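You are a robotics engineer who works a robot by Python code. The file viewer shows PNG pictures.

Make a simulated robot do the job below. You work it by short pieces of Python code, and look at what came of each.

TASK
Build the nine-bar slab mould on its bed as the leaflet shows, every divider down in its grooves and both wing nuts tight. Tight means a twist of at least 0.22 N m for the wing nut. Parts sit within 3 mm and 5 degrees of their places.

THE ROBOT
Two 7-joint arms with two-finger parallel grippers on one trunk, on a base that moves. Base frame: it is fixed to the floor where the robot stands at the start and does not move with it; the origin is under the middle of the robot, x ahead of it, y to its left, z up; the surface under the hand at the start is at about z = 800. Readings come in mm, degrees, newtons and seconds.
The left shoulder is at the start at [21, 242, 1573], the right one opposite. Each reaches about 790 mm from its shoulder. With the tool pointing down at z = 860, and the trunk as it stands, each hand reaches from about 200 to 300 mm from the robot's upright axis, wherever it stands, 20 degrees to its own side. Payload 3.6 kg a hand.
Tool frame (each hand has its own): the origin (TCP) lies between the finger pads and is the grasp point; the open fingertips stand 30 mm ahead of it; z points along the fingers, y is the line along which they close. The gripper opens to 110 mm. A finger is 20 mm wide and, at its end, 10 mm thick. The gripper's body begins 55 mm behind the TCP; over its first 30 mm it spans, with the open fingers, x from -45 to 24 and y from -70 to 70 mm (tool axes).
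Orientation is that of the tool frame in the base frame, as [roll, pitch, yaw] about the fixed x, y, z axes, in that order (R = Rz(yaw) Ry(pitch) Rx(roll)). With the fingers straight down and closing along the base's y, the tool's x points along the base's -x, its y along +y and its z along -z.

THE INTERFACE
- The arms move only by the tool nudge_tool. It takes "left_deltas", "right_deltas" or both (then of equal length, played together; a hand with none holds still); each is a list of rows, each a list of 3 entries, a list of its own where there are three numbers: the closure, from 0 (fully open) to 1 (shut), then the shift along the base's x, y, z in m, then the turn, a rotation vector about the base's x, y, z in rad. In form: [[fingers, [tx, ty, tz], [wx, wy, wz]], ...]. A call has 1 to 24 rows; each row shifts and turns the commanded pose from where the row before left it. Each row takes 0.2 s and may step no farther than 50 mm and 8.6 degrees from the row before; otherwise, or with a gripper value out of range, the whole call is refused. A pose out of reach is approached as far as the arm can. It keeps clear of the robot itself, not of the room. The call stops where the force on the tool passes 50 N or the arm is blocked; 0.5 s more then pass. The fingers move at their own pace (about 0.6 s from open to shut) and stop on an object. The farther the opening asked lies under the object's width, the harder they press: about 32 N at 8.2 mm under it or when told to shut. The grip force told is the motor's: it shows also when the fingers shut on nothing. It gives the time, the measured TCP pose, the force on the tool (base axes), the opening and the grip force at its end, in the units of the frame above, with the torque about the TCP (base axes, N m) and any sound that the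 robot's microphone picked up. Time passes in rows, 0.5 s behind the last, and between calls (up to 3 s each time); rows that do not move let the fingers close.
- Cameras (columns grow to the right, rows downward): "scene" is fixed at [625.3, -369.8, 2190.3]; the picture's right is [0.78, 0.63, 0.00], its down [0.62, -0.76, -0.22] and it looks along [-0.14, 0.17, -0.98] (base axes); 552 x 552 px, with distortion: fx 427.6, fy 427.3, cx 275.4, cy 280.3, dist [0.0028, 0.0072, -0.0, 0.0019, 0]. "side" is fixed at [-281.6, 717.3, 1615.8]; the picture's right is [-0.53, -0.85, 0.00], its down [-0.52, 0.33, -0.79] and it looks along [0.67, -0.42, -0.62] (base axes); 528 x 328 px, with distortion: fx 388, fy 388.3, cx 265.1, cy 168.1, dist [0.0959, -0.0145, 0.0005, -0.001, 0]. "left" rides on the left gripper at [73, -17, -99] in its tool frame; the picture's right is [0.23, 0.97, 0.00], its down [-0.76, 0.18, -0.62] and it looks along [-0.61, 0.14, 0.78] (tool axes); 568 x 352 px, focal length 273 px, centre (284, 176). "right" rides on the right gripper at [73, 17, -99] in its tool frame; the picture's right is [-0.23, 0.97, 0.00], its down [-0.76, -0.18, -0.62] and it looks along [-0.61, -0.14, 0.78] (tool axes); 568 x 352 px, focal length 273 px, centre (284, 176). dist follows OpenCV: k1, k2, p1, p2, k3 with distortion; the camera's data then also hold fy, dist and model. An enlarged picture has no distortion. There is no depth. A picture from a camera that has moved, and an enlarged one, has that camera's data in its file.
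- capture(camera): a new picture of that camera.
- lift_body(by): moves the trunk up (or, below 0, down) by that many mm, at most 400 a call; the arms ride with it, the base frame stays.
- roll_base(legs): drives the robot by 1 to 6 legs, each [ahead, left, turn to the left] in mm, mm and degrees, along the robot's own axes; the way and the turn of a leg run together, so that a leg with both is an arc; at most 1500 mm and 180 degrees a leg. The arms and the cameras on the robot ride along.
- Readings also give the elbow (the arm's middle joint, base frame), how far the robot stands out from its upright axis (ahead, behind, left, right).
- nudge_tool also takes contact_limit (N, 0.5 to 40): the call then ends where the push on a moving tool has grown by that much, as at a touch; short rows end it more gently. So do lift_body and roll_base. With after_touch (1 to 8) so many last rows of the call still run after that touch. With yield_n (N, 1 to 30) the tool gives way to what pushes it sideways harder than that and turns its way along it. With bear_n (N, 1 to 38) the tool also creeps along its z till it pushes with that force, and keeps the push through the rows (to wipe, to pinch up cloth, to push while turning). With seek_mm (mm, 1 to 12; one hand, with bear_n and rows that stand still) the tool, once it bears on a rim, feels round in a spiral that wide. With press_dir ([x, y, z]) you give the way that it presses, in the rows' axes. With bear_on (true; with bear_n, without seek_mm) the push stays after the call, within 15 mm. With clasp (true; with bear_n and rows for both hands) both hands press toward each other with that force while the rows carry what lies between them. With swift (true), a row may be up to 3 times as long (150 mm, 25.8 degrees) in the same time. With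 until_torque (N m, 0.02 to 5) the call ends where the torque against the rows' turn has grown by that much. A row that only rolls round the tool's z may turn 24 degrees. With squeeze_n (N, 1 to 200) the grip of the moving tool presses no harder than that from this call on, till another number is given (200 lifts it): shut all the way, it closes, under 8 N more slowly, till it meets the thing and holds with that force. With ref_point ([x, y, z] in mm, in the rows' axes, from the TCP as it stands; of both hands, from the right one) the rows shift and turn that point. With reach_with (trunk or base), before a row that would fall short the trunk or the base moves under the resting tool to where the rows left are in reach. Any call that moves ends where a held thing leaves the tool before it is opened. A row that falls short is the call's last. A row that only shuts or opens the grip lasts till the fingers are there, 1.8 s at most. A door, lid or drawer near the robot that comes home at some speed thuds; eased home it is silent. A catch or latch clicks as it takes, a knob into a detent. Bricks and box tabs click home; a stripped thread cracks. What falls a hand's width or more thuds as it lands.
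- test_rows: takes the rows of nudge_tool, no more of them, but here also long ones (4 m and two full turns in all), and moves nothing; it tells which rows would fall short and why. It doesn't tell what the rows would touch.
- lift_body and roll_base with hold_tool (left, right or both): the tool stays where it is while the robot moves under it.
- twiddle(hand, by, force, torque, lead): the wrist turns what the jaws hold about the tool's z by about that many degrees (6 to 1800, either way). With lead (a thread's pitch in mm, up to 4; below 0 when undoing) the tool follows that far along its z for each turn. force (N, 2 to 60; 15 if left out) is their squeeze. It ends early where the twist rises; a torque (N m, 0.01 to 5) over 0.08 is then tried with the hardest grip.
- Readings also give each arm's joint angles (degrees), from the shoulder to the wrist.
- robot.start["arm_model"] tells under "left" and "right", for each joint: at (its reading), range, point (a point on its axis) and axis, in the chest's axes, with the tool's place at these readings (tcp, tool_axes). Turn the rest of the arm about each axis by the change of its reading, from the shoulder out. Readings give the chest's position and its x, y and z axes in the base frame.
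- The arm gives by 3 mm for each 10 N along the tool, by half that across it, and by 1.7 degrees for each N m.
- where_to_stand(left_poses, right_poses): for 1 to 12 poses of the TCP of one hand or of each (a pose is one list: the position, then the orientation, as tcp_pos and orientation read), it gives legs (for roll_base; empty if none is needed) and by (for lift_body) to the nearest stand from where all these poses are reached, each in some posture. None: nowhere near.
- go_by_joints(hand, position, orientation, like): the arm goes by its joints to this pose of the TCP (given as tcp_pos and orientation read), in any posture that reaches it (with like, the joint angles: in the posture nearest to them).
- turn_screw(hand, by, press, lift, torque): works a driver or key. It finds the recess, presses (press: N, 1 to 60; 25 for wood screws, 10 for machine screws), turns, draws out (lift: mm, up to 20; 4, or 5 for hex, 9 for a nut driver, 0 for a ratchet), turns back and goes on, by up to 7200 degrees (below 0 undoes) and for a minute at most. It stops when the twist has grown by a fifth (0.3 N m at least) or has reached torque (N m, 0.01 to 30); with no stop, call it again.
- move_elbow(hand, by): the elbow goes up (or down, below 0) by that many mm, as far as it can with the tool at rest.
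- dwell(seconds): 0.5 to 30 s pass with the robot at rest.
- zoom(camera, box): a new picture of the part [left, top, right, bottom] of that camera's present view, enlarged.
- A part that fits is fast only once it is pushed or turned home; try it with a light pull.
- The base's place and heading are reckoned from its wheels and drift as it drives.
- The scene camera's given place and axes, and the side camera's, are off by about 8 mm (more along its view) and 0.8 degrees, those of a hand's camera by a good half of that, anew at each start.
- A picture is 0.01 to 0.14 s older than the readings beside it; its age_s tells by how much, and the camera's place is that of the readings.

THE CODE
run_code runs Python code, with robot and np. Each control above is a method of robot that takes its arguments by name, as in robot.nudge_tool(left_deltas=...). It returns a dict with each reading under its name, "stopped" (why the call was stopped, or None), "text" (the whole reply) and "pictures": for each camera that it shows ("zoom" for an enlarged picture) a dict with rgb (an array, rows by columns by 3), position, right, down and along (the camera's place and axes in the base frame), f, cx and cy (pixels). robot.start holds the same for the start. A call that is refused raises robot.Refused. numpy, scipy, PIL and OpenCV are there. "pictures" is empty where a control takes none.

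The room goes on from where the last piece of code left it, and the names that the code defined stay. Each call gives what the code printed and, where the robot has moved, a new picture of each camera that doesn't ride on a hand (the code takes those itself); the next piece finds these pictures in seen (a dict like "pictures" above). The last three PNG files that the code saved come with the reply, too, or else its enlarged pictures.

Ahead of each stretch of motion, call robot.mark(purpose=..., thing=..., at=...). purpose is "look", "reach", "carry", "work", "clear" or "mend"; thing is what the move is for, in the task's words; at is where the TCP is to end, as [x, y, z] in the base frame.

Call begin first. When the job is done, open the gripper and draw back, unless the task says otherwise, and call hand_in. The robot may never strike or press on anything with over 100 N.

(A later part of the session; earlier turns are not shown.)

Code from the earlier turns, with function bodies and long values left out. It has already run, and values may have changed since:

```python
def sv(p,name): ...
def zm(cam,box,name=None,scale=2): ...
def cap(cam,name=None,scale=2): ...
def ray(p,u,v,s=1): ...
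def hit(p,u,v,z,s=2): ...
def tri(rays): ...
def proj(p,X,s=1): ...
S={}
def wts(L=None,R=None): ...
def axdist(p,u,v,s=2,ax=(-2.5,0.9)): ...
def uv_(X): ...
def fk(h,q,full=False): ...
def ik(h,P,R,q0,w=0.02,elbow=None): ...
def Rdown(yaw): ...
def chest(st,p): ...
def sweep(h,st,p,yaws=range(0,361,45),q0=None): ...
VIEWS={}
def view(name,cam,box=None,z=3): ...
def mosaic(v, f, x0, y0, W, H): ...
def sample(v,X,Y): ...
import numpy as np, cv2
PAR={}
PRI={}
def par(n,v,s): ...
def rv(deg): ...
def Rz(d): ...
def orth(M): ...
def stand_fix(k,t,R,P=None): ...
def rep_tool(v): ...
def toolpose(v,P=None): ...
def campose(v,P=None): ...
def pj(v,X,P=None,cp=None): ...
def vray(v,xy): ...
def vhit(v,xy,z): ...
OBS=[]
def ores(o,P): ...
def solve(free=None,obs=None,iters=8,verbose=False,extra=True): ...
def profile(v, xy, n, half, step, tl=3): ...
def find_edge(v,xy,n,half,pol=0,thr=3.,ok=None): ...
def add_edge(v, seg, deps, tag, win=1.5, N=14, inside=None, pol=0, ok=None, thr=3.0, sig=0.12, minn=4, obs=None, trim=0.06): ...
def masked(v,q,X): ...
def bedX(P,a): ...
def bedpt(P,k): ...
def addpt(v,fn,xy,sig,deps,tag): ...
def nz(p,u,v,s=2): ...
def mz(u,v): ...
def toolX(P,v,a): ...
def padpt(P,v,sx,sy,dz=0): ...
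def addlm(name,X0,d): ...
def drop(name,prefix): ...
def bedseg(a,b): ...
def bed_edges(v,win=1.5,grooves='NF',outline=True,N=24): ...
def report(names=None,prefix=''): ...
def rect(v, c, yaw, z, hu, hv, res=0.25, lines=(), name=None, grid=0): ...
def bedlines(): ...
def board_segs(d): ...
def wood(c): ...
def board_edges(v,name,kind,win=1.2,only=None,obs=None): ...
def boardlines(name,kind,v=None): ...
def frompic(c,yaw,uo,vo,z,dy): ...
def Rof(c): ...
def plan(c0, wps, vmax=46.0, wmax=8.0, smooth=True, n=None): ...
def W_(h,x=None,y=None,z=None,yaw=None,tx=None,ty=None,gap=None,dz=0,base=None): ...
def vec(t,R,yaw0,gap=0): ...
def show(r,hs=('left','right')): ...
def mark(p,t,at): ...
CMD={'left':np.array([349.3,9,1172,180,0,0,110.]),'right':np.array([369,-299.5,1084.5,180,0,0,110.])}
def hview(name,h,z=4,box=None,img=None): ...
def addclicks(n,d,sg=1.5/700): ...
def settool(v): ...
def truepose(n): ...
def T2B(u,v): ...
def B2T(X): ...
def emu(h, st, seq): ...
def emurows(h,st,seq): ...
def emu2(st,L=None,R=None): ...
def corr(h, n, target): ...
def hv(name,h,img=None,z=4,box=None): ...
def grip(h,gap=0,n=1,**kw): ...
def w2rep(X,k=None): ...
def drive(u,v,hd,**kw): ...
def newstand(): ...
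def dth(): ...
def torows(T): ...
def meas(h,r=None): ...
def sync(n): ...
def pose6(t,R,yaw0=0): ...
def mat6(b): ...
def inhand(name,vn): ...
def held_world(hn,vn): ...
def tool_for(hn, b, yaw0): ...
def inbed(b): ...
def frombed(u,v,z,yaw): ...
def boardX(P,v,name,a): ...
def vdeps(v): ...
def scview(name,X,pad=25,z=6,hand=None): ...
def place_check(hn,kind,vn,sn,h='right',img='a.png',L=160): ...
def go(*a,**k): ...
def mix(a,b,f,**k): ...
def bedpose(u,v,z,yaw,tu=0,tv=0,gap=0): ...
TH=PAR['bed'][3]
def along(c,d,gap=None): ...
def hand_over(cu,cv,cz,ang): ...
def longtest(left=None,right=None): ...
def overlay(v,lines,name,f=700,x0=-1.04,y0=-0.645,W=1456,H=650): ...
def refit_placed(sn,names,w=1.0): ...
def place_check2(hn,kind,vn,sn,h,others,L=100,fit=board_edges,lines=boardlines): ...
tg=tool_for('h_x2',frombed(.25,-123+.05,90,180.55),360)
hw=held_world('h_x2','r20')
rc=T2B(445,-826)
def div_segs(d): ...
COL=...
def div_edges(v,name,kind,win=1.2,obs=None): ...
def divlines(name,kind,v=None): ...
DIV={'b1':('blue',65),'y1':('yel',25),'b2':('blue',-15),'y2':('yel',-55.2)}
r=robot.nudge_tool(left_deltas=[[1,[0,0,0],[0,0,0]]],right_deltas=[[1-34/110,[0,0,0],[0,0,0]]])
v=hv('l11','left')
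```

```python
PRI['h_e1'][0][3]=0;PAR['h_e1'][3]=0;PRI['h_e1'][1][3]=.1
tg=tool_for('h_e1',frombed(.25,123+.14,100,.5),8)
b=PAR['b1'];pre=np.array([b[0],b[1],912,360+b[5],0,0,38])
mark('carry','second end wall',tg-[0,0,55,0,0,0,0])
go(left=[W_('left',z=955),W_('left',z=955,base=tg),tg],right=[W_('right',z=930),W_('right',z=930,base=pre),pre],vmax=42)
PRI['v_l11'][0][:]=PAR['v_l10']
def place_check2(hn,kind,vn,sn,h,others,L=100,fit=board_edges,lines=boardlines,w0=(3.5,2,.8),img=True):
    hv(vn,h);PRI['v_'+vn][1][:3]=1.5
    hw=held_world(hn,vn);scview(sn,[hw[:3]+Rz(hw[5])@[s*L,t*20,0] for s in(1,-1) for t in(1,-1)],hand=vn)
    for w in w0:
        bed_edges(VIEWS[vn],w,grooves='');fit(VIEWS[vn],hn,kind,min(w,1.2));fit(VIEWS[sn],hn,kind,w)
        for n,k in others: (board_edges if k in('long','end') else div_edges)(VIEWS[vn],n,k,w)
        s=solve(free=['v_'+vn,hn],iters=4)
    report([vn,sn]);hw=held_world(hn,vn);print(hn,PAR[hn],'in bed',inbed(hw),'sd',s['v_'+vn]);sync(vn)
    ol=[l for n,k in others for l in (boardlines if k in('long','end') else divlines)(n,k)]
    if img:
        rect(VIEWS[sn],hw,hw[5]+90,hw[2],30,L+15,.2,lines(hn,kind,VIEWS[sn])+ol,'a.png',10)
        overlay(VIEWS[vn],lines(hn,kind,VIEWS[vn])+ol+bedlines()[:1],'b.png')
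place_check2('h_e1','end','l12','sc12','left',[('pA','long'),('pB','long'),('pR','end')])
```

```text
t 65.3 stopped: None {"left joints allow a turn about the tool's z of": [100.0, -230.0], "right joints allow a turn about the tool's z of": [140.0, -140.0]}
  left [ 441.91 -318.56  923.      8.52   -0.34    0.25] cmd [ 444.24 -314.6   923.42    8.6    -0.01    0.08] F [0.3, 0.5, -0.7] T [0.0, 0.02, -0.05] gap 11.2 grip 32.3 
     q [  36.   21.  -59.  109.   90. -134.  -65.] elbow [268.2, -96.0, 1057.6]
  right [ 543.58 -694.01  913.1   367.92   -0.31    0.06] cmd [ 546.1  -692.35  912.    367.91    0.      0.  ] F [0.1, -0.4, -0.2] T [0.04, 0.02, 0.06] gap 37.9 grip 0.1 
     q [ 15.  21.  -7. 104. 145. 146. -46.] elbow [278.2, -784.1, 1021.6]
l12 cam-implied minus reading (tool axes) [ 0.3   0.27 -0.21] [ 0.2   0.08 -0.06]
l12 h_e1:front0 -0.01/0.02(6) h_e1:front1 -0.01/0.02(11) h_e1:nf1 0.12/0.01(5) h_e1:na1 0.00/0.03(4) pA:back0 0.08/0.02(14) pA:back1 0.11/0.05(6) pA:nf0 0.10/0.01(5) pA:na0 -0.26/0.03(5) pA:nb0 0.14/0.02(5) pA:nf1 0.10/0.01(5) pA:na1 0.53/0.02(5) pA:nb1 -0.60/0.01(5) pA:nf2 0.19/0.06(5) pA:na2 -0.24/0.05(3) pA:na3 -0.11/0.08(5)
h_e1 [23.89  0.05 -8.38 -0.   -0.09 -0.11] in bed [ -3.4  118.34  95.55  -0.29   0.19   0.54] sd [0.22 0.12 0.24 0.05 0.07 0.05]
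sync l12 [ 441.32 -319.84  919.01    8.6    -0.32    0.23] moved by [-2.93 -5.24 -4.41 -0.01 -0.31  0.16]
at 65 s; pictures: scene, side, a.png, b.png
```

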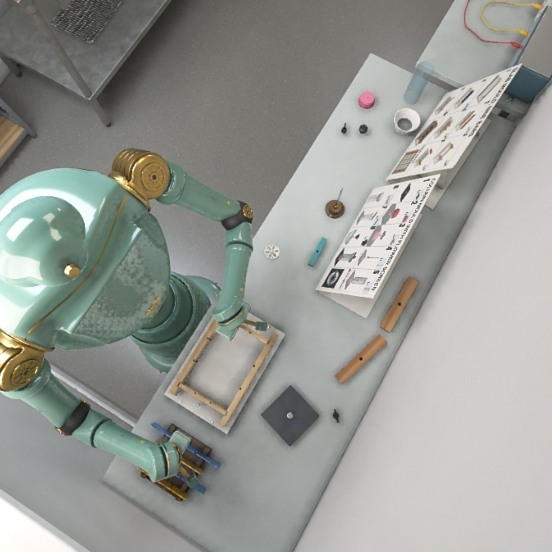

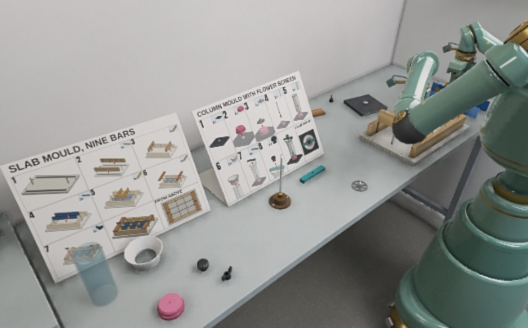

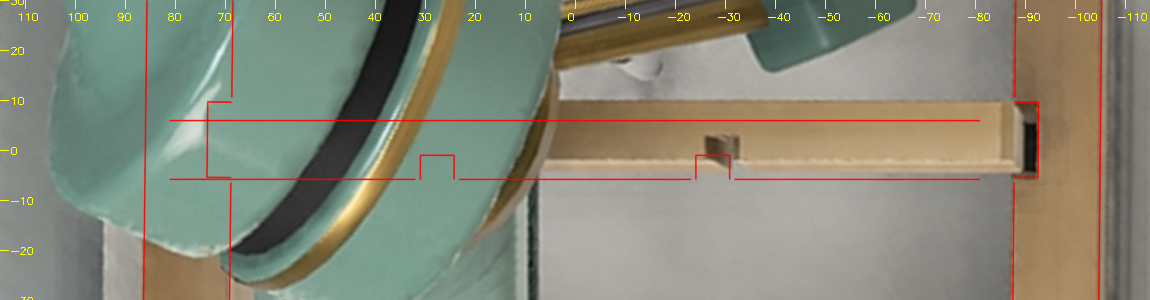

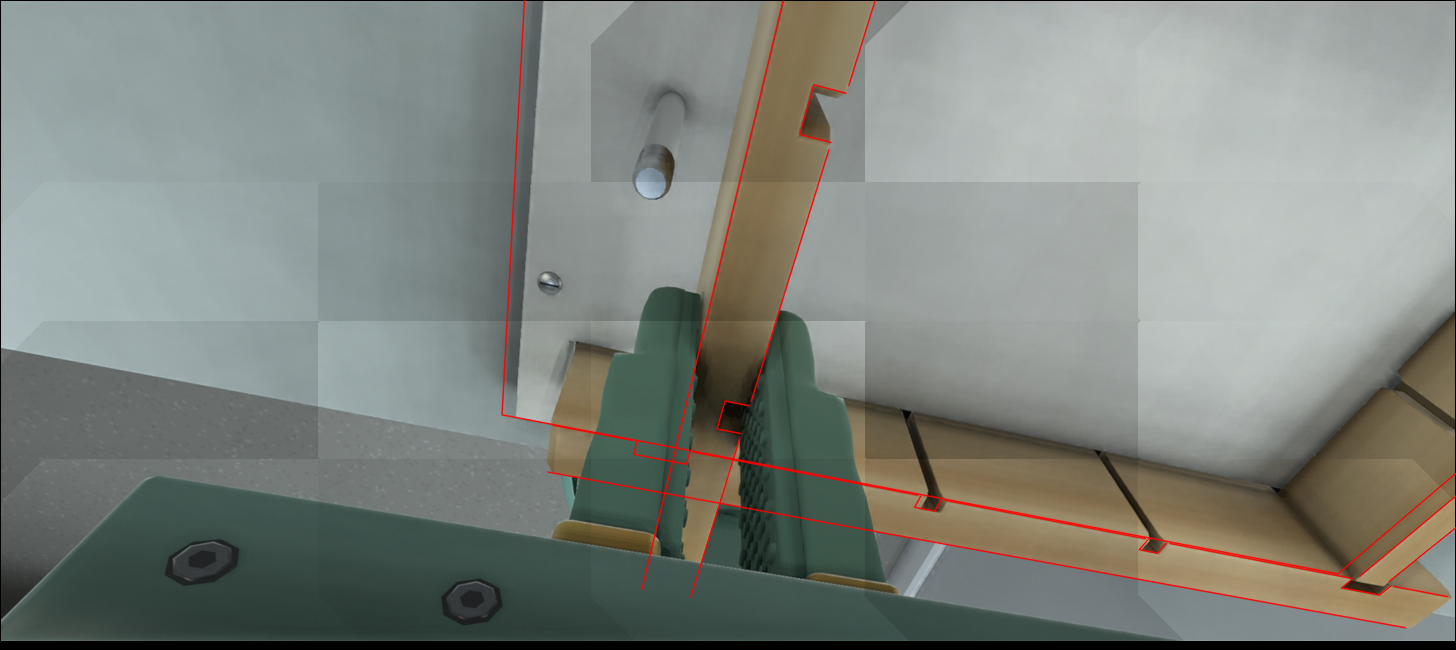

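```python
def refit(hn,kind,vn,sn,others,L=100,fit=board_edges,lines=boardlines,w0=(2,1.2,.8)):
    for w in w0:
        bed_edges(VIEWS[vn],w,grooves='');fit(VIEWS[vn],hn,kind,min(w,1.2));fit(VIEWS[sn],hn,kind,w)
        for n,k in others: (board_edges if k in('long','end') else div_edges)(VIEWS[vn],n,k,w)
        s=solve(free=['v_'+vn,hn],iters=4)
    report([vn,sn]);hw=held_world(hn,vn);print(hn,PAR[hn],'in bed',inbed(hw),'sd',s['v_'+vn],'v',PAR['v_'+vn]);sync(vn)
    ol=[l for n,k in others for l in (boardlines if k in('long','end') else divlines)(n,k)]
    rect(VIEWS[sn],hw,hw[5]+90,hw[2],30,L+15,.2,lines(hn,kind,VIEWS[sn])+ol,'a.png',10)
    overlay(VIEWS[vn],lines(hn,kind,VIEWS[vn])+ol+bedlines()[:1]+bedlines()[3:],'b.png')
drop('l12','p');drop('l12','bed_');PRI['v_l12'][1][:3]=3
addclicks('l12',{'tNL':(650,183),'sNL':(550,283),'cNL':(517,416)});solve(free=['v_l12'],iters=5);print(PAR['v_l12'])
refit('h_e1','end','l12','sc12',[('pA','long'),('pB','long'),('pR','end')])
```

```text
[ 1.92  3.91  1.3   0.01  0.   -0.02]
l12 bed_cNLcFL 0.04/0.05(14) h_e1:front0 0.00/0.02(6) h_e1:front1 -0.02/0.02(11) h_e1:nf1 0.11/0.01(5) h_e1:na1 -0.03/0.03(4) pA:back0 0.03/0.02(14) pA:back1 -0.06/0.07(6) pA:nf0 -0.04/0.01(5) pA:na0 0.04/0.01(5) pA:nb0 -0.03/0.02(5) pA:nf1 0.03/0.01(5) pA:na1 -0.04/0.02(5) pA:nb1 0.06/0.02(5) pA:nf2 0.15/0.01(5) pA:na2 -0.04/0.01(5) pA:nb2 0.06/0.00(5)
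sc12 h_e1:back1 -0.20/0.13(14) h_e1:nf1 -0.21/0.10(5) h_e1:na1 0.17/0.05(5) h_e1:nb1 -0.06/0.02(5)
h_e1 [23.84  0.05 -8.44 -0.   -0.1  -0.1 ] in bed [ -1.06 122.08  98.69  -0.18   0.11   0.53] sd [0.09 0.07 0.13 0.03 0.06 0.03] v [ 0.9   4.05 -0.93  0.03 -0.05  0.02]
sync l12 [ 443.16 -315.81  922.18    8.57   -0.21    0.18] moved by [ 1.84  4.03  3.17 -0.03  0.12 -0.06]
at 65 s; pictures: a.png, b.png
```

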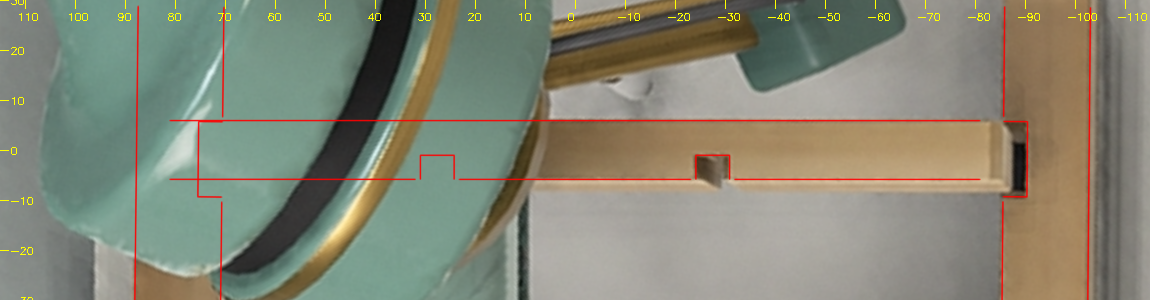

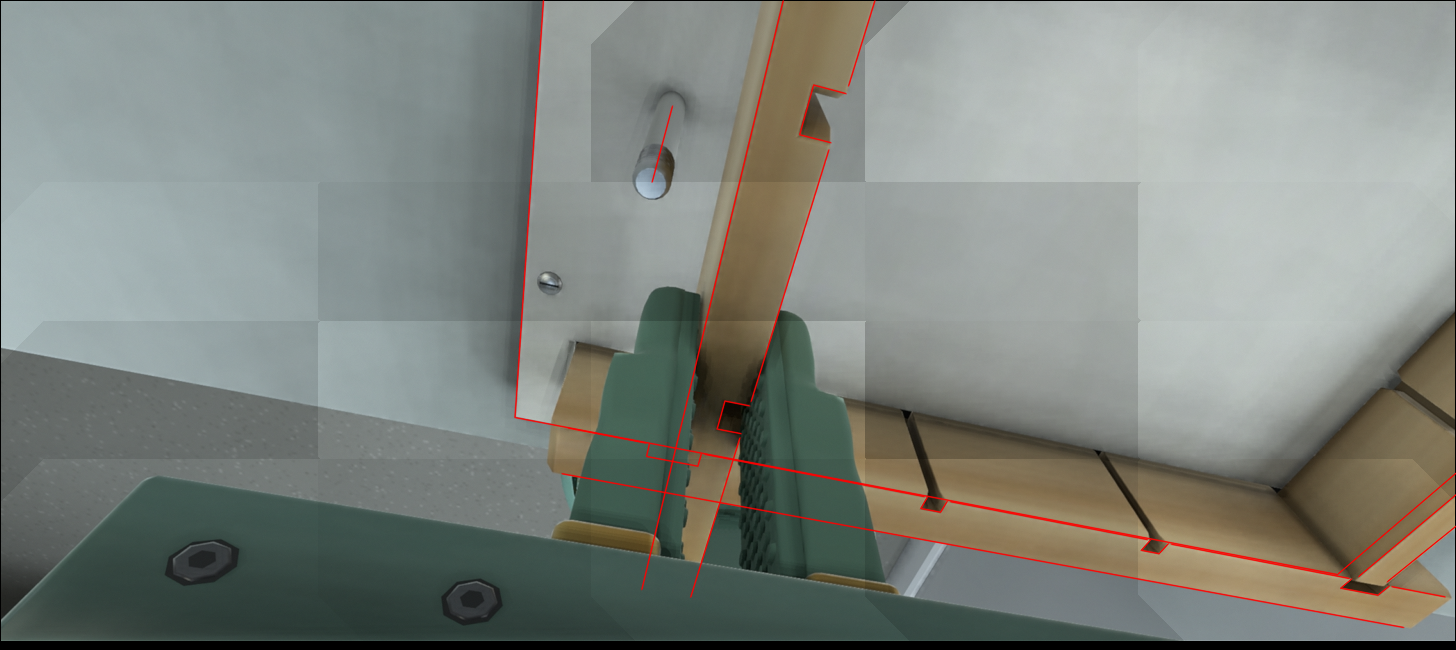

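```python
LASTV={'left':'l12','right':'r20'}
_hv=hv
def hv(name,h,img=None,z=4,box=None):
    v=_hv(name,h,img,z,box);o=PAR['v_'+LASTV[h]]
    PAR['v_'+name][:3]=PRI['v_'+name][0][:3]=o[:3]*.8;PRI['v_'+name][1][:3]=1.3;LASTV[h]=name;return v
tg=tool_for('h_e1',frombed(.1,123,94,.5),8)
mark('carry','second end wall',tg-[0,0,49,0,0,0,0])
r=go(left=[tg,W_('left',dz=-53,base=tg)],vmax=4.5,smooth=False,contact_limit=8)
place_check2('h_e1','end','l13','sc13','left',[('pA','long')],w0=(2,1.2,.8))
```

```text
t 68.7 stopped: stopped in row 13 (left hand): the force on the tool changed by as much as was asked; the commanded pose now lies on the row's line, as far along as the tool got {"left joints allow a turn about the tool's z of": [100.0, -190.0], 'stopped in row 13 (left hand)': "the force on the tool changed by as much as was asked; the commanded pose now lies on the row's line, as far along as the tool got"}
  left [ 445.41 -315.57  870.3     8.52    0.01   -0.1 ] cmd [ 444.16 -314.76  864.45    8.54   -0.01    0.09] F [-1.2, -0.7, 2.2] T [-0.03, 0.06, -0.06] gap 11.1 grip 32.2 
     q [  31.   20.  -59.  101.   76. -122.  -78.] elbow [250.8, -104.4, 1043.3]
l13 cam-implied minus reading (tool axes) [-0.92  0.58  1.27] [ 0.1  -0.07  0.03]
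l13 bed_cNLcFL -0.00/0.04(15) h_e1:front1 -0.02/0.02(11) h_e1:nf1 0.14/0.03(5) h_e1:na1 0.23/0.03(5) h_e1:nb1 0.07/0.02(5)
sc13 h_e1:back1 0.03/0.09(14) h_e1:nf1 0.07/0.12(5) h_e1:na1 0.05/0.04(5) h_e1:nb1 0.04/0.02(5)
h_e1 [23.82  0.06 -8.41 -0.   -0.11 -0.08] in bed [  1.04 123.96  45.26   0.05  -0.17   0.47] sd [0.13 0.14 0.72 0.07 0.07 0.05]
sync l13 [ 444.95 -313.68  868.6     8.5     0.05   -0.06] moved by [-0.46  1.89 -1.7  -0.02  0.04  0.04]
at 69 s; pictures: scene, side, a.png, b.png
```

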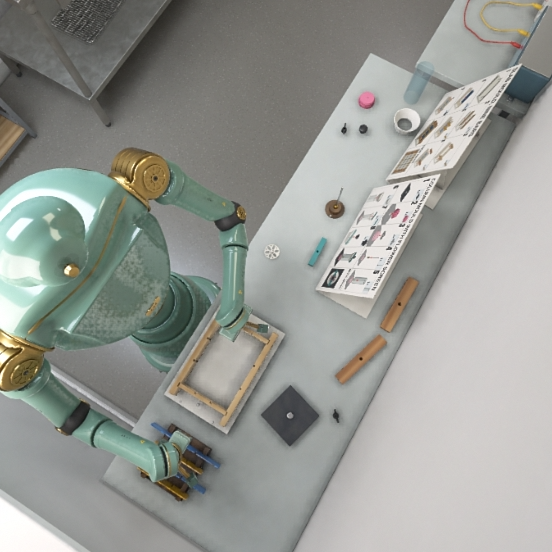

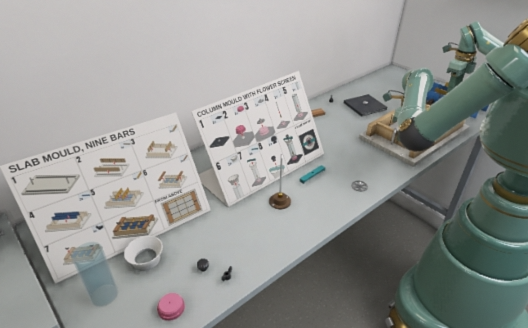

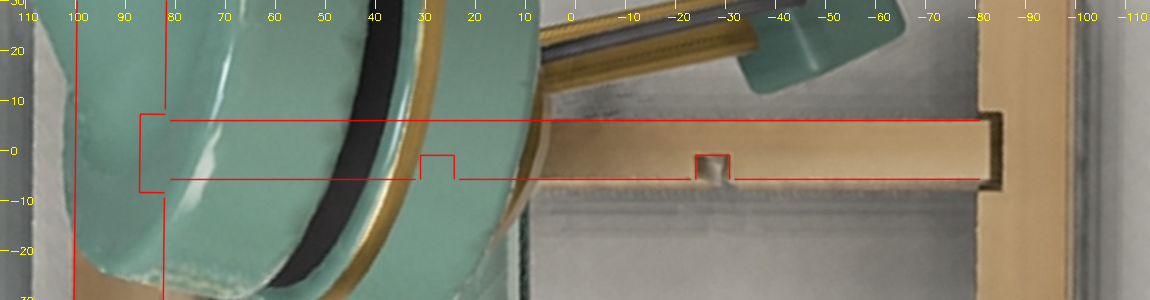

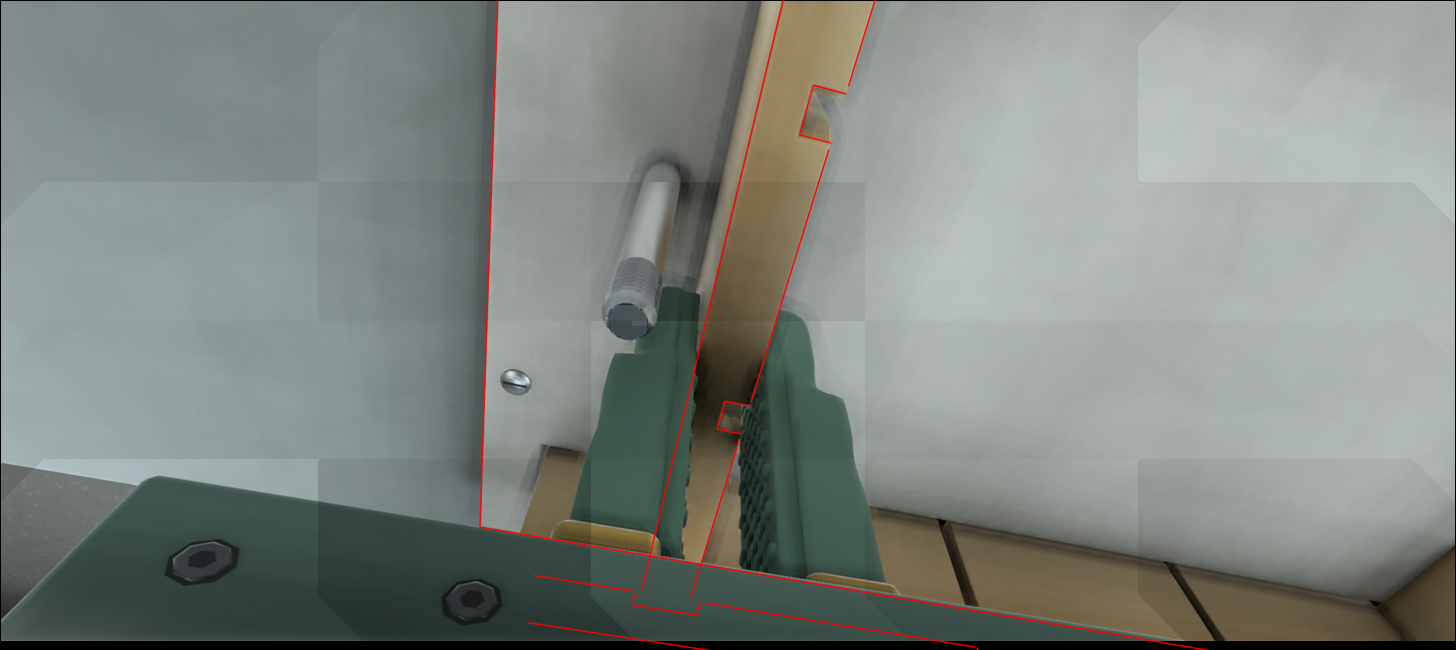

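```python
hw=held_world('h_e1','l13');par('pL',np.r_[hw[:2],PAR['bed'][2]+45,0,0,hw[5]],np.array([1,1,.5,1e-6,1e-6,.3]))
def div_view(vn,names,img='a.png',w0=(3,1.5,.7)):
    v=hv(vn,'right')
    for w in w0:
        for n in names: div_edges(v,n,DIV[n][0],w)
        bed_edges(v,w,grooves='');solve(free=['v_'+vn],iters=4)
    report([vn]);print(PAR['v_'+vn]);sync(vn);overlay(v,[l for n in names for l in divlines(n,DIV[n][0])]+bedlines()[:1],img);return v
div_view('r21',['b1','y1','b2','y2']);print(inhand('b1','r21'))
```

```text
r21 cam-implied minus reading (tool axes) [ 0.3  -0.33  0.08] [-0.06  0.   -0.12]
r21 b1:p0 0.25/0.12(11) b1:m0 0.25/0.05(5) b1:eb0 0.23/0.01(4) b1:p1 0.05/0.05(9) b1:m1 0.08/0.02(5) b1:eb1 0.08/0.01(4) b1:ea2 0.17/0.00(4) y1:p1 0.07/0.02(7) y1:p2 0.07/0.01(5) y1:m2 0.04/0.01(4) b2:m0 0.07/0.03(11) b2:eb0 -0.01/0.01(4) b2:p1 -0.02/0.02(12) b2:m1 -0.01/0.03(11) b2:ea1 0.12/0.00(4) b2:eb1 0.05/0.01(4) y2:p0 0.06/0.01(12) y2:m0 0.04/0.05(12) y2:ea0 0.03/0.01(4) y2:p1 0.05/0.02(12) y2:m1 0.06/0.01(12) bed_cNRcFR -0.01/0.03(15)
[ 0.88  1.07 -0.26 -0.07  0.01  0.07]
sync r21 [ 544.69 -692.65  912.8   368.05   -0.42    0.06] moved by [-1.41 -0.3   0.8   0.14 -0.42  0.06]
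[  1.57   0.54 -62.52   0.4   -0.12  -0.14]
at 69 s; pictures: a.png
```

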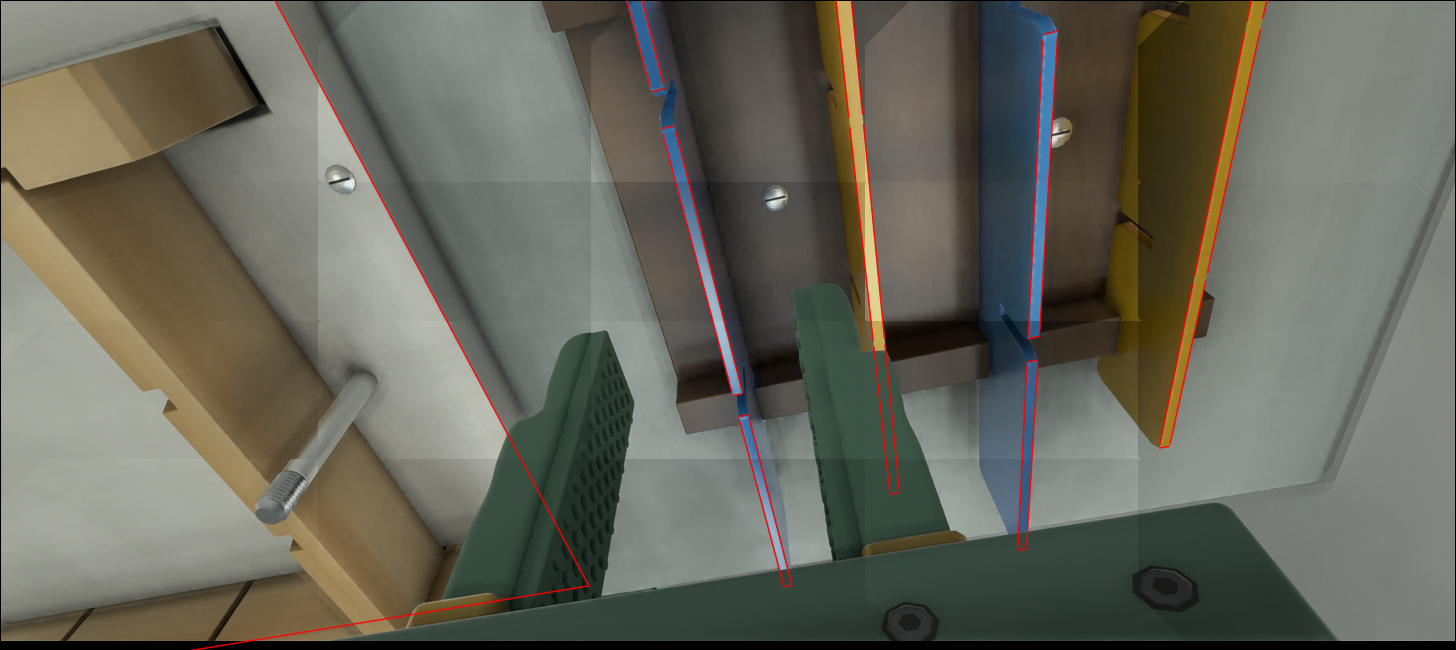

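```python
mark('clear','second end wall',list(T2B(380,-180))+[960])
grip('left',34)
park=np.r_[T2B(380,-180),960,TH,0,0,60]
def div_grasp_pose(n):
    par('h_'+n,[0,.4,-8,0,0,0],np.array([1,.3,1,.1,.2,.15]));return np.r_[tool_for('h_'+n,PAR[n],360)[:6],32]
tg=div_grasp_pose('b1')
mark('reach','blue divider',tg)
go(left=[W_('left',z=935),park],right=[W_('right',z=895,base=tg),tg],vmax=36)
div_view('r22',['b1','y1','b2'],w0=(2,1.2,.7));print(inhand('b1','r22'))
```

```text
t 69.2 stopped: None {"left joints allow a turn about the tool's z of": [100.0, -190.0]}
  left [ 445.81 -315.57  869.8     8.52    0.01   -0.1 ] cmd [ 444.95 -313.68  868.6     8.5     0.05   -0.06] F [-1.2, -0.7, 0.7] T [0.02, -0.04, -0.03] gap 34.2 grip 0.0 
     q [  31.   20.  -59.  101.   76. -122.  -78.] elbow [254.0, -105.1, 1043.1]
t 71.7 stopped: None {"left joints allow a turn about the tool's z of": [90.0, -260.0], "right joints allow a turn about the tool's z of": [90.0, -140.0]}
  left [ 401.37 -125.21  963.9     8.22    0.17    0.23] cmd [ 401.23 -125.76  960.      7.94    0.      0.  ] F [-0.1, 0.6, 0.0] T [0.01, 0.05, -0.03] gap 59.1 grip 0.0 
     q [  25.   54.  -38.  124.   99. -124.  -87.] elbow [168.7, 43.6, 1123.6]
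  right [ 545.19 -692.21  859.2   368.12    0.2     0.03] cmd [ 546.15 -692.75  858.27  367.91    0.      0.  ] F [-0.1, -0.1, -0.2] T [-0.03, 0.02, 0.05] gap 31.9 grip 0.1 
     q [ 12.  13.  -2.  96. 145. 132. -45.] elbow [264.7, -742.6, 1002.6]
r22 cam-implied minus reading (tool axes) [0.21 0.87 0.03] [-0.02 -0.09  0.05]
r22 b1:eb0 0.03/0.00(4) b1:p1 0.18/0.05(6) b1:m1 0.13/0.03(9) b1:eb1 -0.21/0.01(4) b1:p2 -0.04/0.01(4) b1:m2 0.00/0.01(4) b1:ea2 -0.46/0.02(4) y1:m1 -0.05/0.03(8) b2:eb0 -0.15/0.00(4) b2:p1 0.00/0.03(11) b2:m1 0.01/0.01(12) b2:eb1 -0.10/0.02(4) b2:ea2 -0.09/0.10(4) bed_cNRcFR 0.05/0.09(16)
[ 1.98  0.76 -0.9  -0.13  0.   -0.08]
sync r22 [ 547.33 -691.86  858.29  368.02    0.05    0.07] moved by [1.18 0.88 0.01 0.11 0.05 0.07]
[-1.29 -0.32 -8.01 -0.06 -0.07 -0.11]
at 72 s; pictures: scene, side, a.png
```

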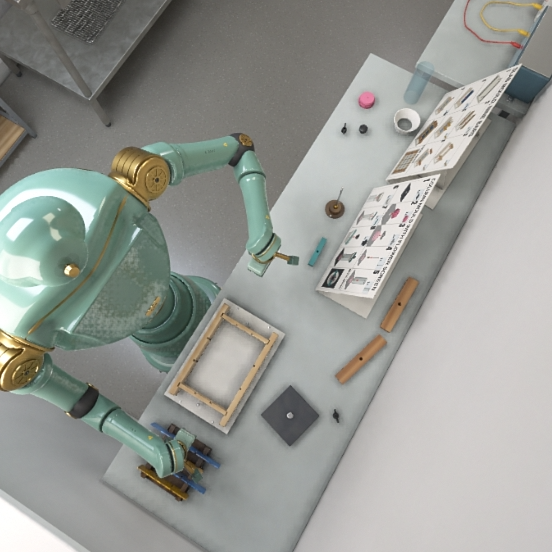

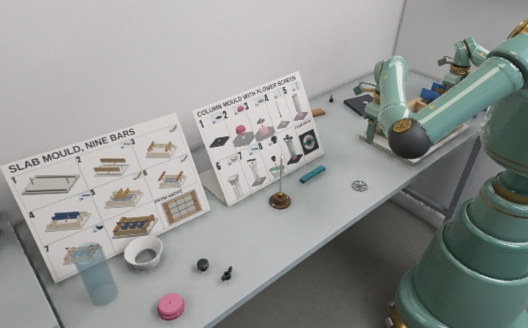

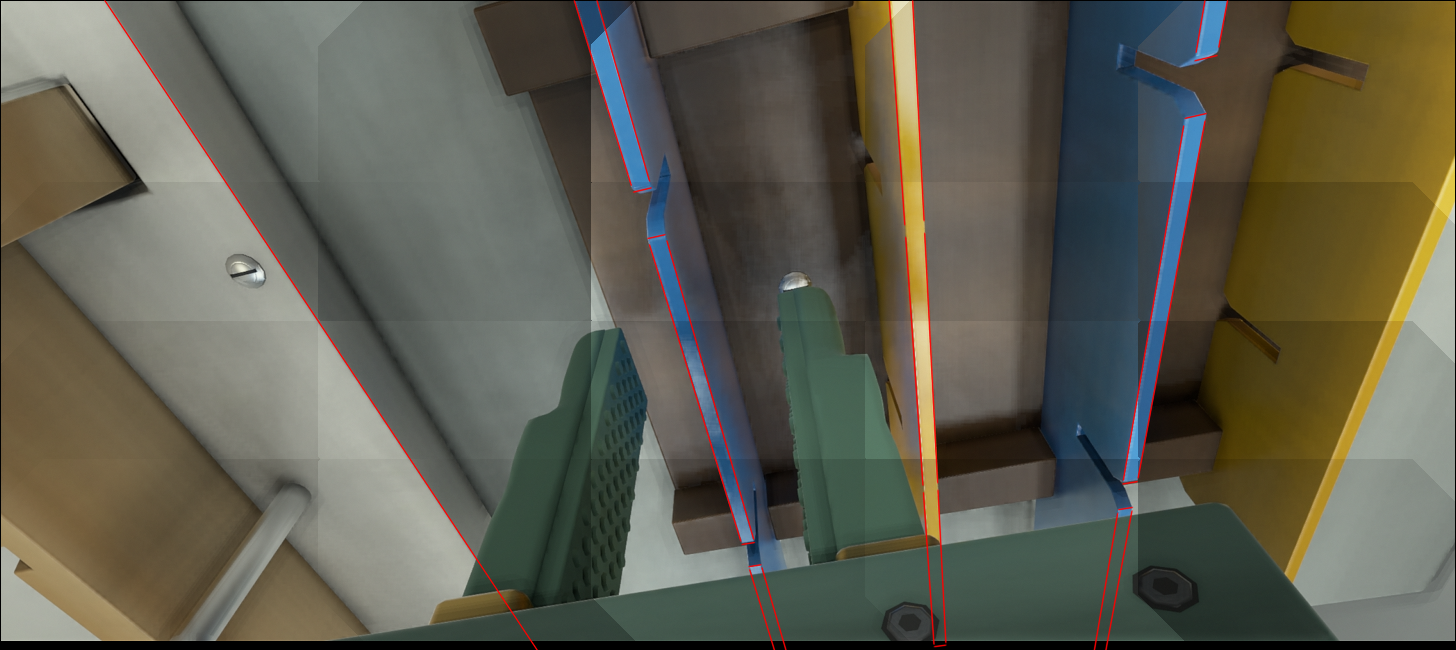

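```python
b=PAR['bed']
def mould_view(sn,divs=(),img='c.png'):
    v=scview(sn,bedX(PAR,[[s*116,t*178,40] for s in(1,-1) for t in(1,-1)]),pad=5)
    items=[('pA','long'),('pB','long'),('pR','end'),('pL','end')]+list(divs)
    for n,k in items:
        OBS[:]=[o for o in OBS if not o['tag'].startswith(n+':')]
        PRI[n][0][:]=PAR[n];PRI[n][0][2]=PAR[n][2]=b[2]+45;PRI[n][1][2]=1e-6
    for w in(1.5,.8):
        for n,k in items: (board_edges if k in('long','end') else div_edges)(v,n,k,w)
        solve(free=[n for n,k in items],iters=4)
    for n,k in items: print(n,inbed(PAR[n]))
    rect(v,b,b[3],b[2]+45,120,185,.28,[l for n,k in items for l in (boardlines if k in('long','end') else divlines)(n,k)],img,20)
mould_view('sc14')
mark('reach','blue divider',CMD['right'])
grip('right')
def div_inhand(n,vn,prev):
    v=hv(vn,'right');PAR['v_'+vn][:]=PAR['v_'+prev];hn='h_'+n;ih=inhand(n,prev)
    par(hn,[ih[0],.4,ih[2],0,ih[4],0],np.array([.5,.5,.5,.1,.15,.2]))
    for w in(1.5,.7): div_edges(v,hn,DIV[n][0],w);solve(free=[hn],iters=4)
    print(hn,PAR[hn]);report([vn]);overlay(v,divlines(hn,DIV[n][0],v),'a.png')
div_inhand('b1','r23','r22')
def slot(n,a):  # top centre of a wall's notch
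    d=PAR['long' if n in('pA','pB') else 'end'];return boardX(PAR,None,n,[a,-d[1]+2.5,0])[0]
def div_target(kind,side,z):
    if kind=='blue': A,B=slot('pR',-side*27.5),slot('pL',side*27.5);yaw0=-90
    else: A,B=slot('pA',side*39.5),slot('pB',-side*39.5);yaw0=0
    c=(A+B)/2;d=(A-B) if kind=='blue' else (B-A)
    return np.r_[c[:2],PAR['bed'][2]+z,0,0,np.degrees(np.arctan2(d[1],d[0]))]
for k in('blue','yel'):
    for s in(1,-1): print(k,s,inbed(div_target(k,s,45)))
tg=tool_for('h_b1',div_target('blue',1,100),270)
go(right=[W_('right',z=900),W_('right',z=950),W_('right',z=950,base=tg),tg],vmax=36,wmax=7.5,test=True)
```

```text
pA [-90.44   0.23  45.     0.     0.    89.96]
pB [ 90.75   1.01  45.     0.     0.   -89.99]
pR [   0.98 -122.96   45.      0.      0.    180.37]
pL [  1.09 124.13  45.     0.     0.     0.41]
t 72.2 stopped: None {"right joints allow a turn about the tool's z of": [90.0, -140.0]}
  right [ 547.28 -693.21  858.6   368.12    0.1     0.01] cmd [ 547.33 -691.86  858.29  368.02    0.05    0.07] F [-1.6, -0.6, -0.4] T [-0.01, -0.01, 0.02] gap 2.6 grip 31.9 
     q [ 12.  13.  -2.  96. 145. 131. -45.] elbow [264.7, -742.6, 1002.6]
r23 cam-implied minus reading (tool axes) [ 0.62 -0.43 -0.42] [-0.01 -0.15  0.14]
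h_b1 [-2.    0.44 -8.09  0.   -0.07 -0.11]
r23 h_b1:p1 -0.01/0.04(4) h_b1:eb1 -0.27/0.01(4) h_b1:p2 -0.01/0.02(4) h_b1:m2 -0.03/0.00(4) h_b1:ea2 -0.31/0.03(4)
blue 1 [ 28.54   0.77  45.     0.     0.   -90.04]
blue -1 [-26.46   0.4   45.     0.     0.   -90.04]
yel 1 [ 0.17 40.12 45.    0.    0.    0.26]
yel -1 [  0.14 -38.88  45.     0.     0.     0.26]
TEST 18 every row is in reach
at 72 s; pictures: scene, side, c.png, a.png
```

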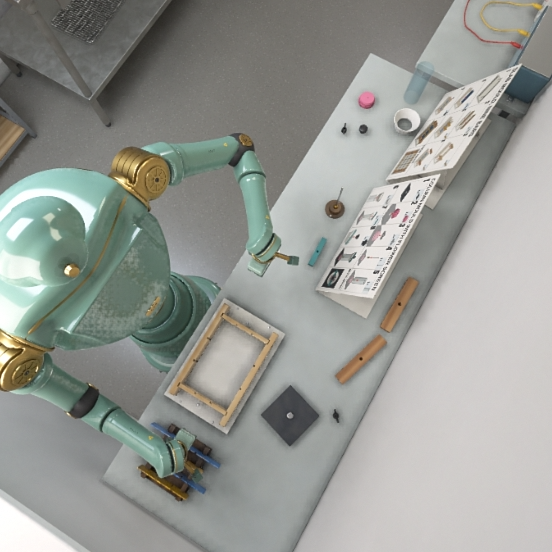

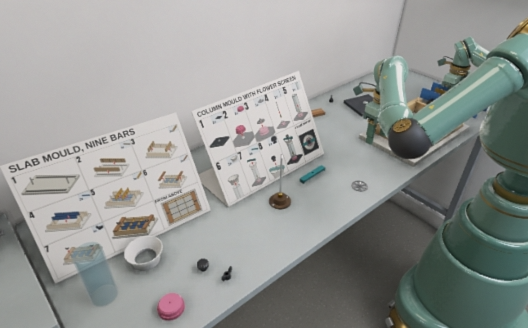

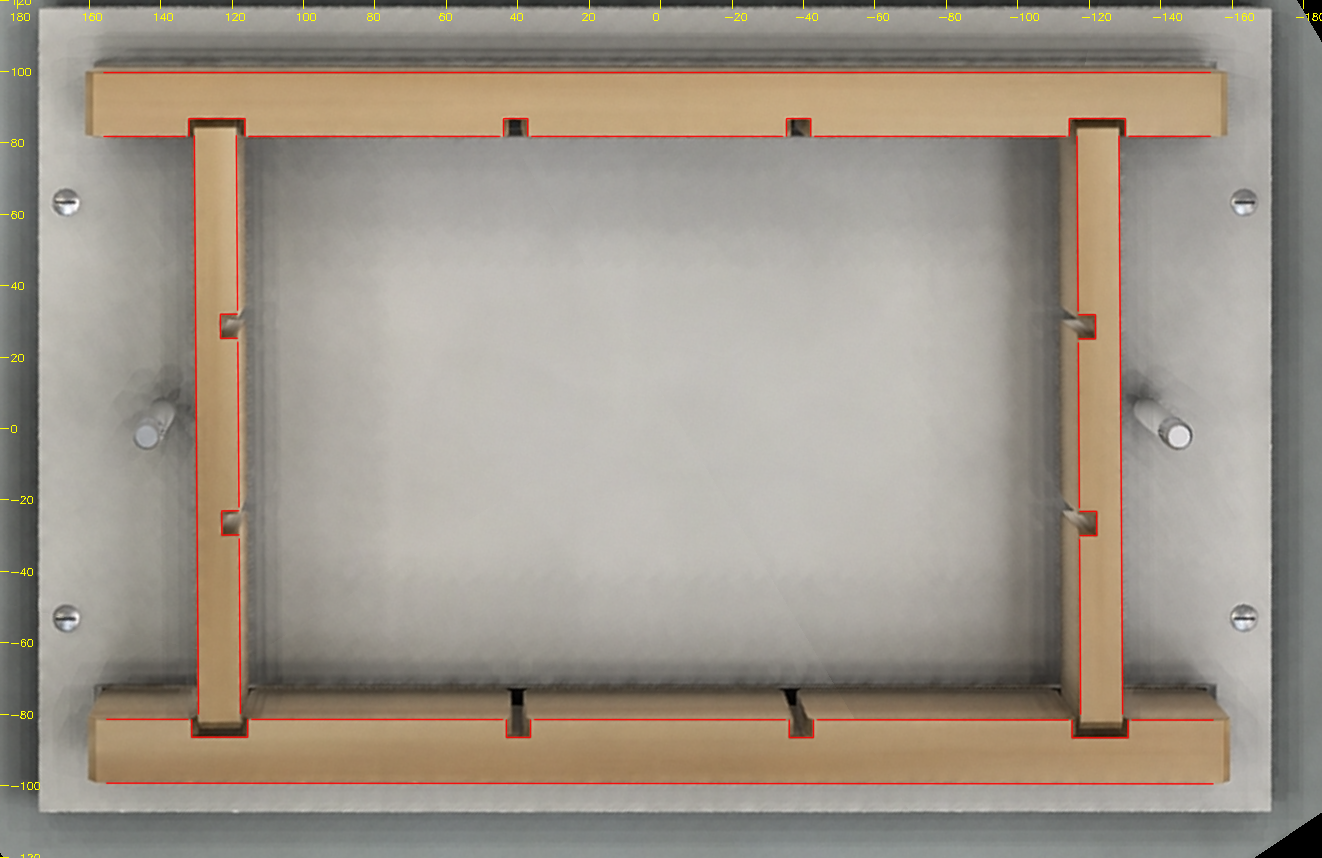

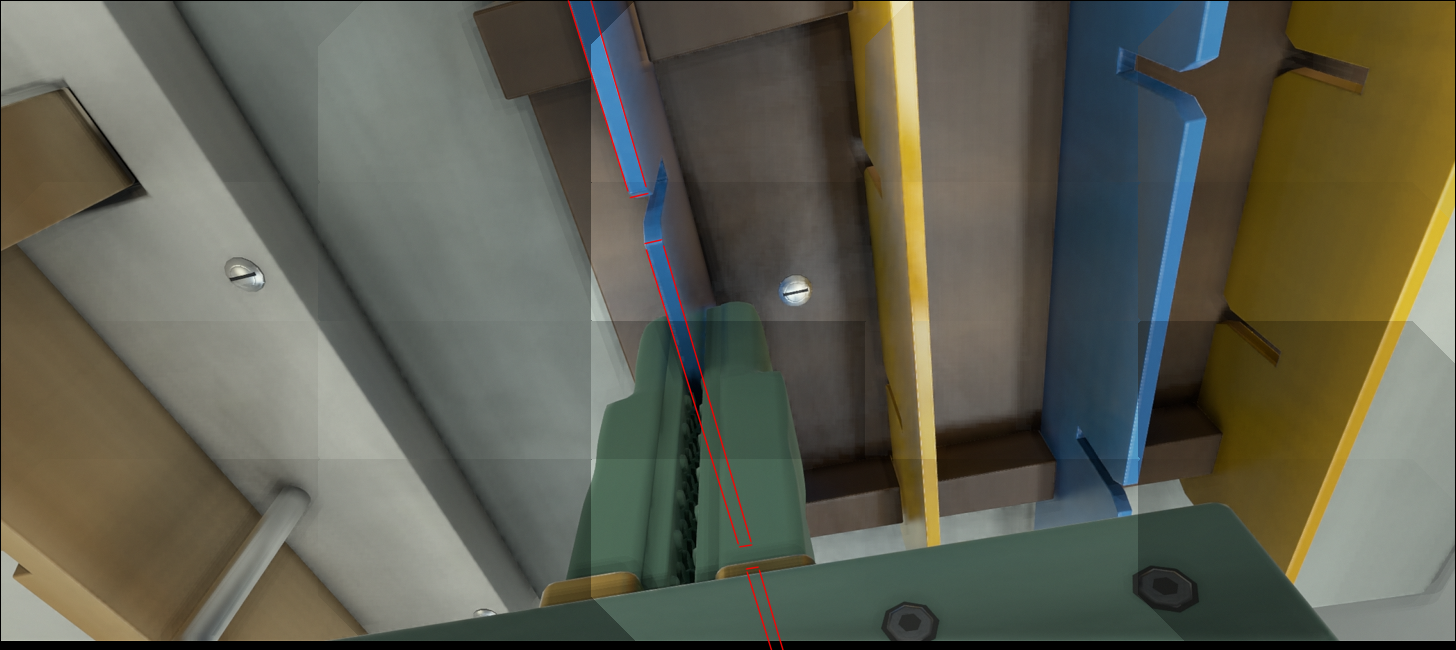

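```python
mark('carry','blue divider',tg-[0,0,55,0,0,0,0])
go(right=[W_('right',z=900),W_('right',z=950),W_('right',z=950,base=tg),tg],vmax=36,wmax=7.5)
WALLS=[('pA','long'),('pB','long'),('pR','end'),('pL','end')]
place_check2('h_b1','blue','r24','sc15','right',WALLS,L=125,fit=div_edges,lines=divlines)
```

```text
t 76.2 stopped: None {"right joints allow a turn about the tool's z of": [10.0, -270.0]}
  right [ 507.95 -431.96  923.7   277.92    0.21   -0.07] cmd [ 512.62 -430.34  923.05  278.01    0.07    0.01] F [0.6, -0.3, 0.0] T [0.01, -0.03, 0.02] gap 2.3 grip 32.1 
     q [ 23.  -8. -30.  94. 121. 152.  60.] elbow [301.0, -614.6, 1021.9]
r24 cam-implied minus reading (tool axes) [0.62 0.27 0.48] [ 0.11  0.   -0.13]
r24 h_b1:p1 -0.03/0.03(4) h_b1:eb1 -0.19/0.00(4) h_b1:p2 -0.02/0.01(4) pA:back1 0.02/0.02(10) pA:nb1 -0.03/0.03(5) pA:nf2 0.01/0.03(5) pA:na2 -0.01/0.03(5) pA:nb2 -0.02/0.03(5) pB:back0 0.01/0.02(9) pB:back1 0.01/0.01(7) pB:nf1 -0.03/0.02(5) pB:na1 0.11/0.04(5) pB:nb1 -0.13/0.01(5) pB:nf2 -0.06/0.02(5) pB:na2 -0.00/0.01(5) pB:nb2 0.04/0.00(3)
sc15 h_b1:m0 -0.07/0.03(12) h_b1:eb0 0.18/0.01(4) h_b1:m2 -0.02/0.16(10)
h_b1 [-2.02  0.41 -8.33  0.   -0.01  0.01] in bed [ 23.27  -0.19  99.69   0.1   -0.13 -90.01] sd [0.09 0.07 0.07 0.05 0.04 0.02]
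sync r24 [ 507.55 -432.05  922.97  277.92    0.13   -0.11] moved by [-5.07 -1.7  -0.07 -0.09  0.06 -0.12]
at 76 s; pictures: scene, side, a.png, b.png
```

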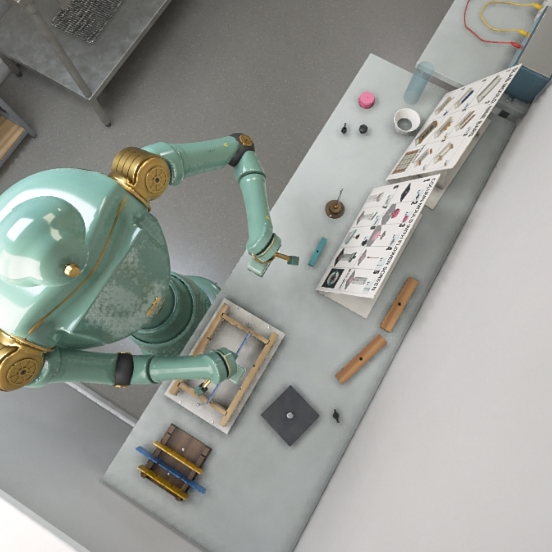

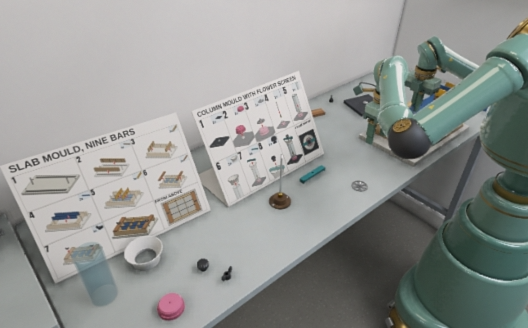

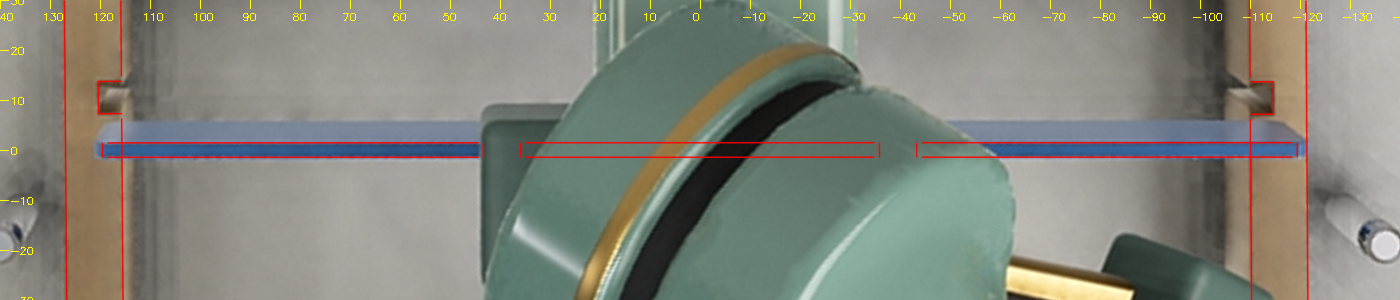

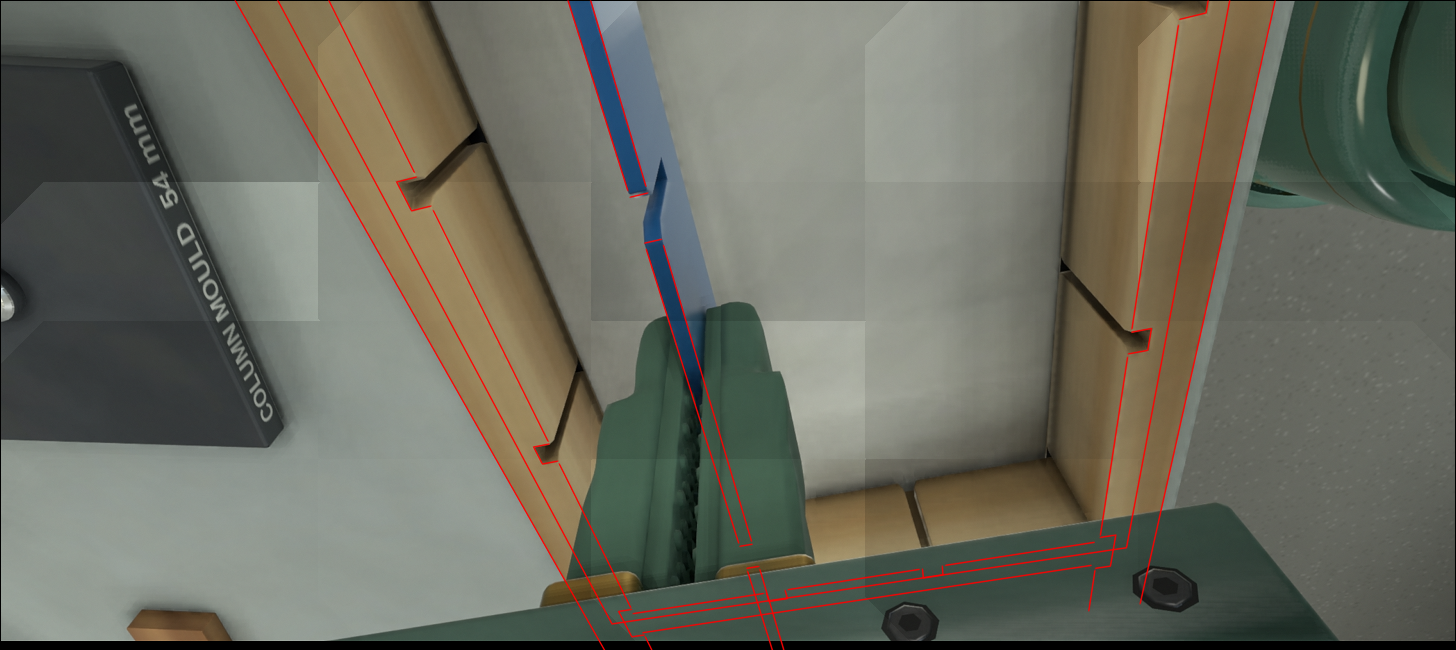

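```python
def div_trim(n,side,z=93.5):
    k=DIV[n][0];tg=tool_for('h_'+n,div_target(k,side,z),270 if k=='blue' else 360)
    mark('carry',{'blue':'blue','yel':'yellow'}[k]+' divider',tg-[0,0,z-45,0,0,0,0])
    go(right=[tg],vmax=8)
def div_err(n,side,vn):
    e=inbed(held_world('h_'+n,vn))-inbed(div_target(DIV[n][0],side,45));print('off target (u,v,z,tu,tv,yaw)',e);return e
div_trim('b1',1)
place_check2('h_b1','blue','r25','sc16','right',WALLS,L=125,fit=div_edges,lines=divlines,w0=(2.5,1.2,.7));div_err('b1',1,'r25');
```

```text
t 77.3 stopped: None {"right joints allow a turn about the tool's z of": [0.0, -270.0]}
  right [ 513.75 -430.46  917.6   278.02    0.21   -0.07] cmd [ 512.65 -430.35  916.79  277.89    0.01    0.  ] F [0.2, -0.9, -0.2] T [-0.01, 0.02, -0.01] gap 2.3 grip 32.1 
     q [ 23.  -9. -29.  92. 122. 148.  60.] elbow [294.8, -606.1, 1020.4]
r25 cam-implied minus reading (tool axes) [ 0.42  0.42 -0.44] [ 0.02 -0.04 -0.11]
r25 h_b1:p1 -0.03/0.03(4) h_b1:eb1 -0.18/0.00(4) h_b1:p2 -0.02/0.00(4) pA:back1 0.01/0.01(9) pA:nf2 0.00/0.03(5) pA:na2 -0.05/0.02(5) pA:nb2 -0.07/0.02(5) pB:back0 0.01/0.01(8) pB:back1 0.03/0.02(7) pB:nf1 -0.03/0.01(5) pB:na1 0.15/0.03(5) pB:nb1 -0.12/0.02(5) pB:nf2 -0.06/0.02(5) pB:na2 -0.01/0.03(5) pB:nb2 0.03/0.03(4)
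sc16 h_b1:m0 -0.09/0.05(12) h_b1:eb0 0.24/0.01(4) h_b1:m2 -0.08/0.13(10)
h_b1 [-2.02  0.4  -8.37  0.   -0.    0.02] in bed [ 29.52   0.77  94.08   0.11  -0.14 -89.9 ] sd [0.07 0.07 0.07 0.05 0.04 0.03]
sync r25 [ 513.61 -430.23  917.41  278.02    0.13   -0.12] moved by [ 0.96  0.12  0.62  0.12  0.12 -0.12]
off target (u,v,z,tu,tv,yaw) [ 0.98  0.   49.08  0.11 -0.14  0.14]
at 77 s; pictures: scene, side, a.png, b.png
```

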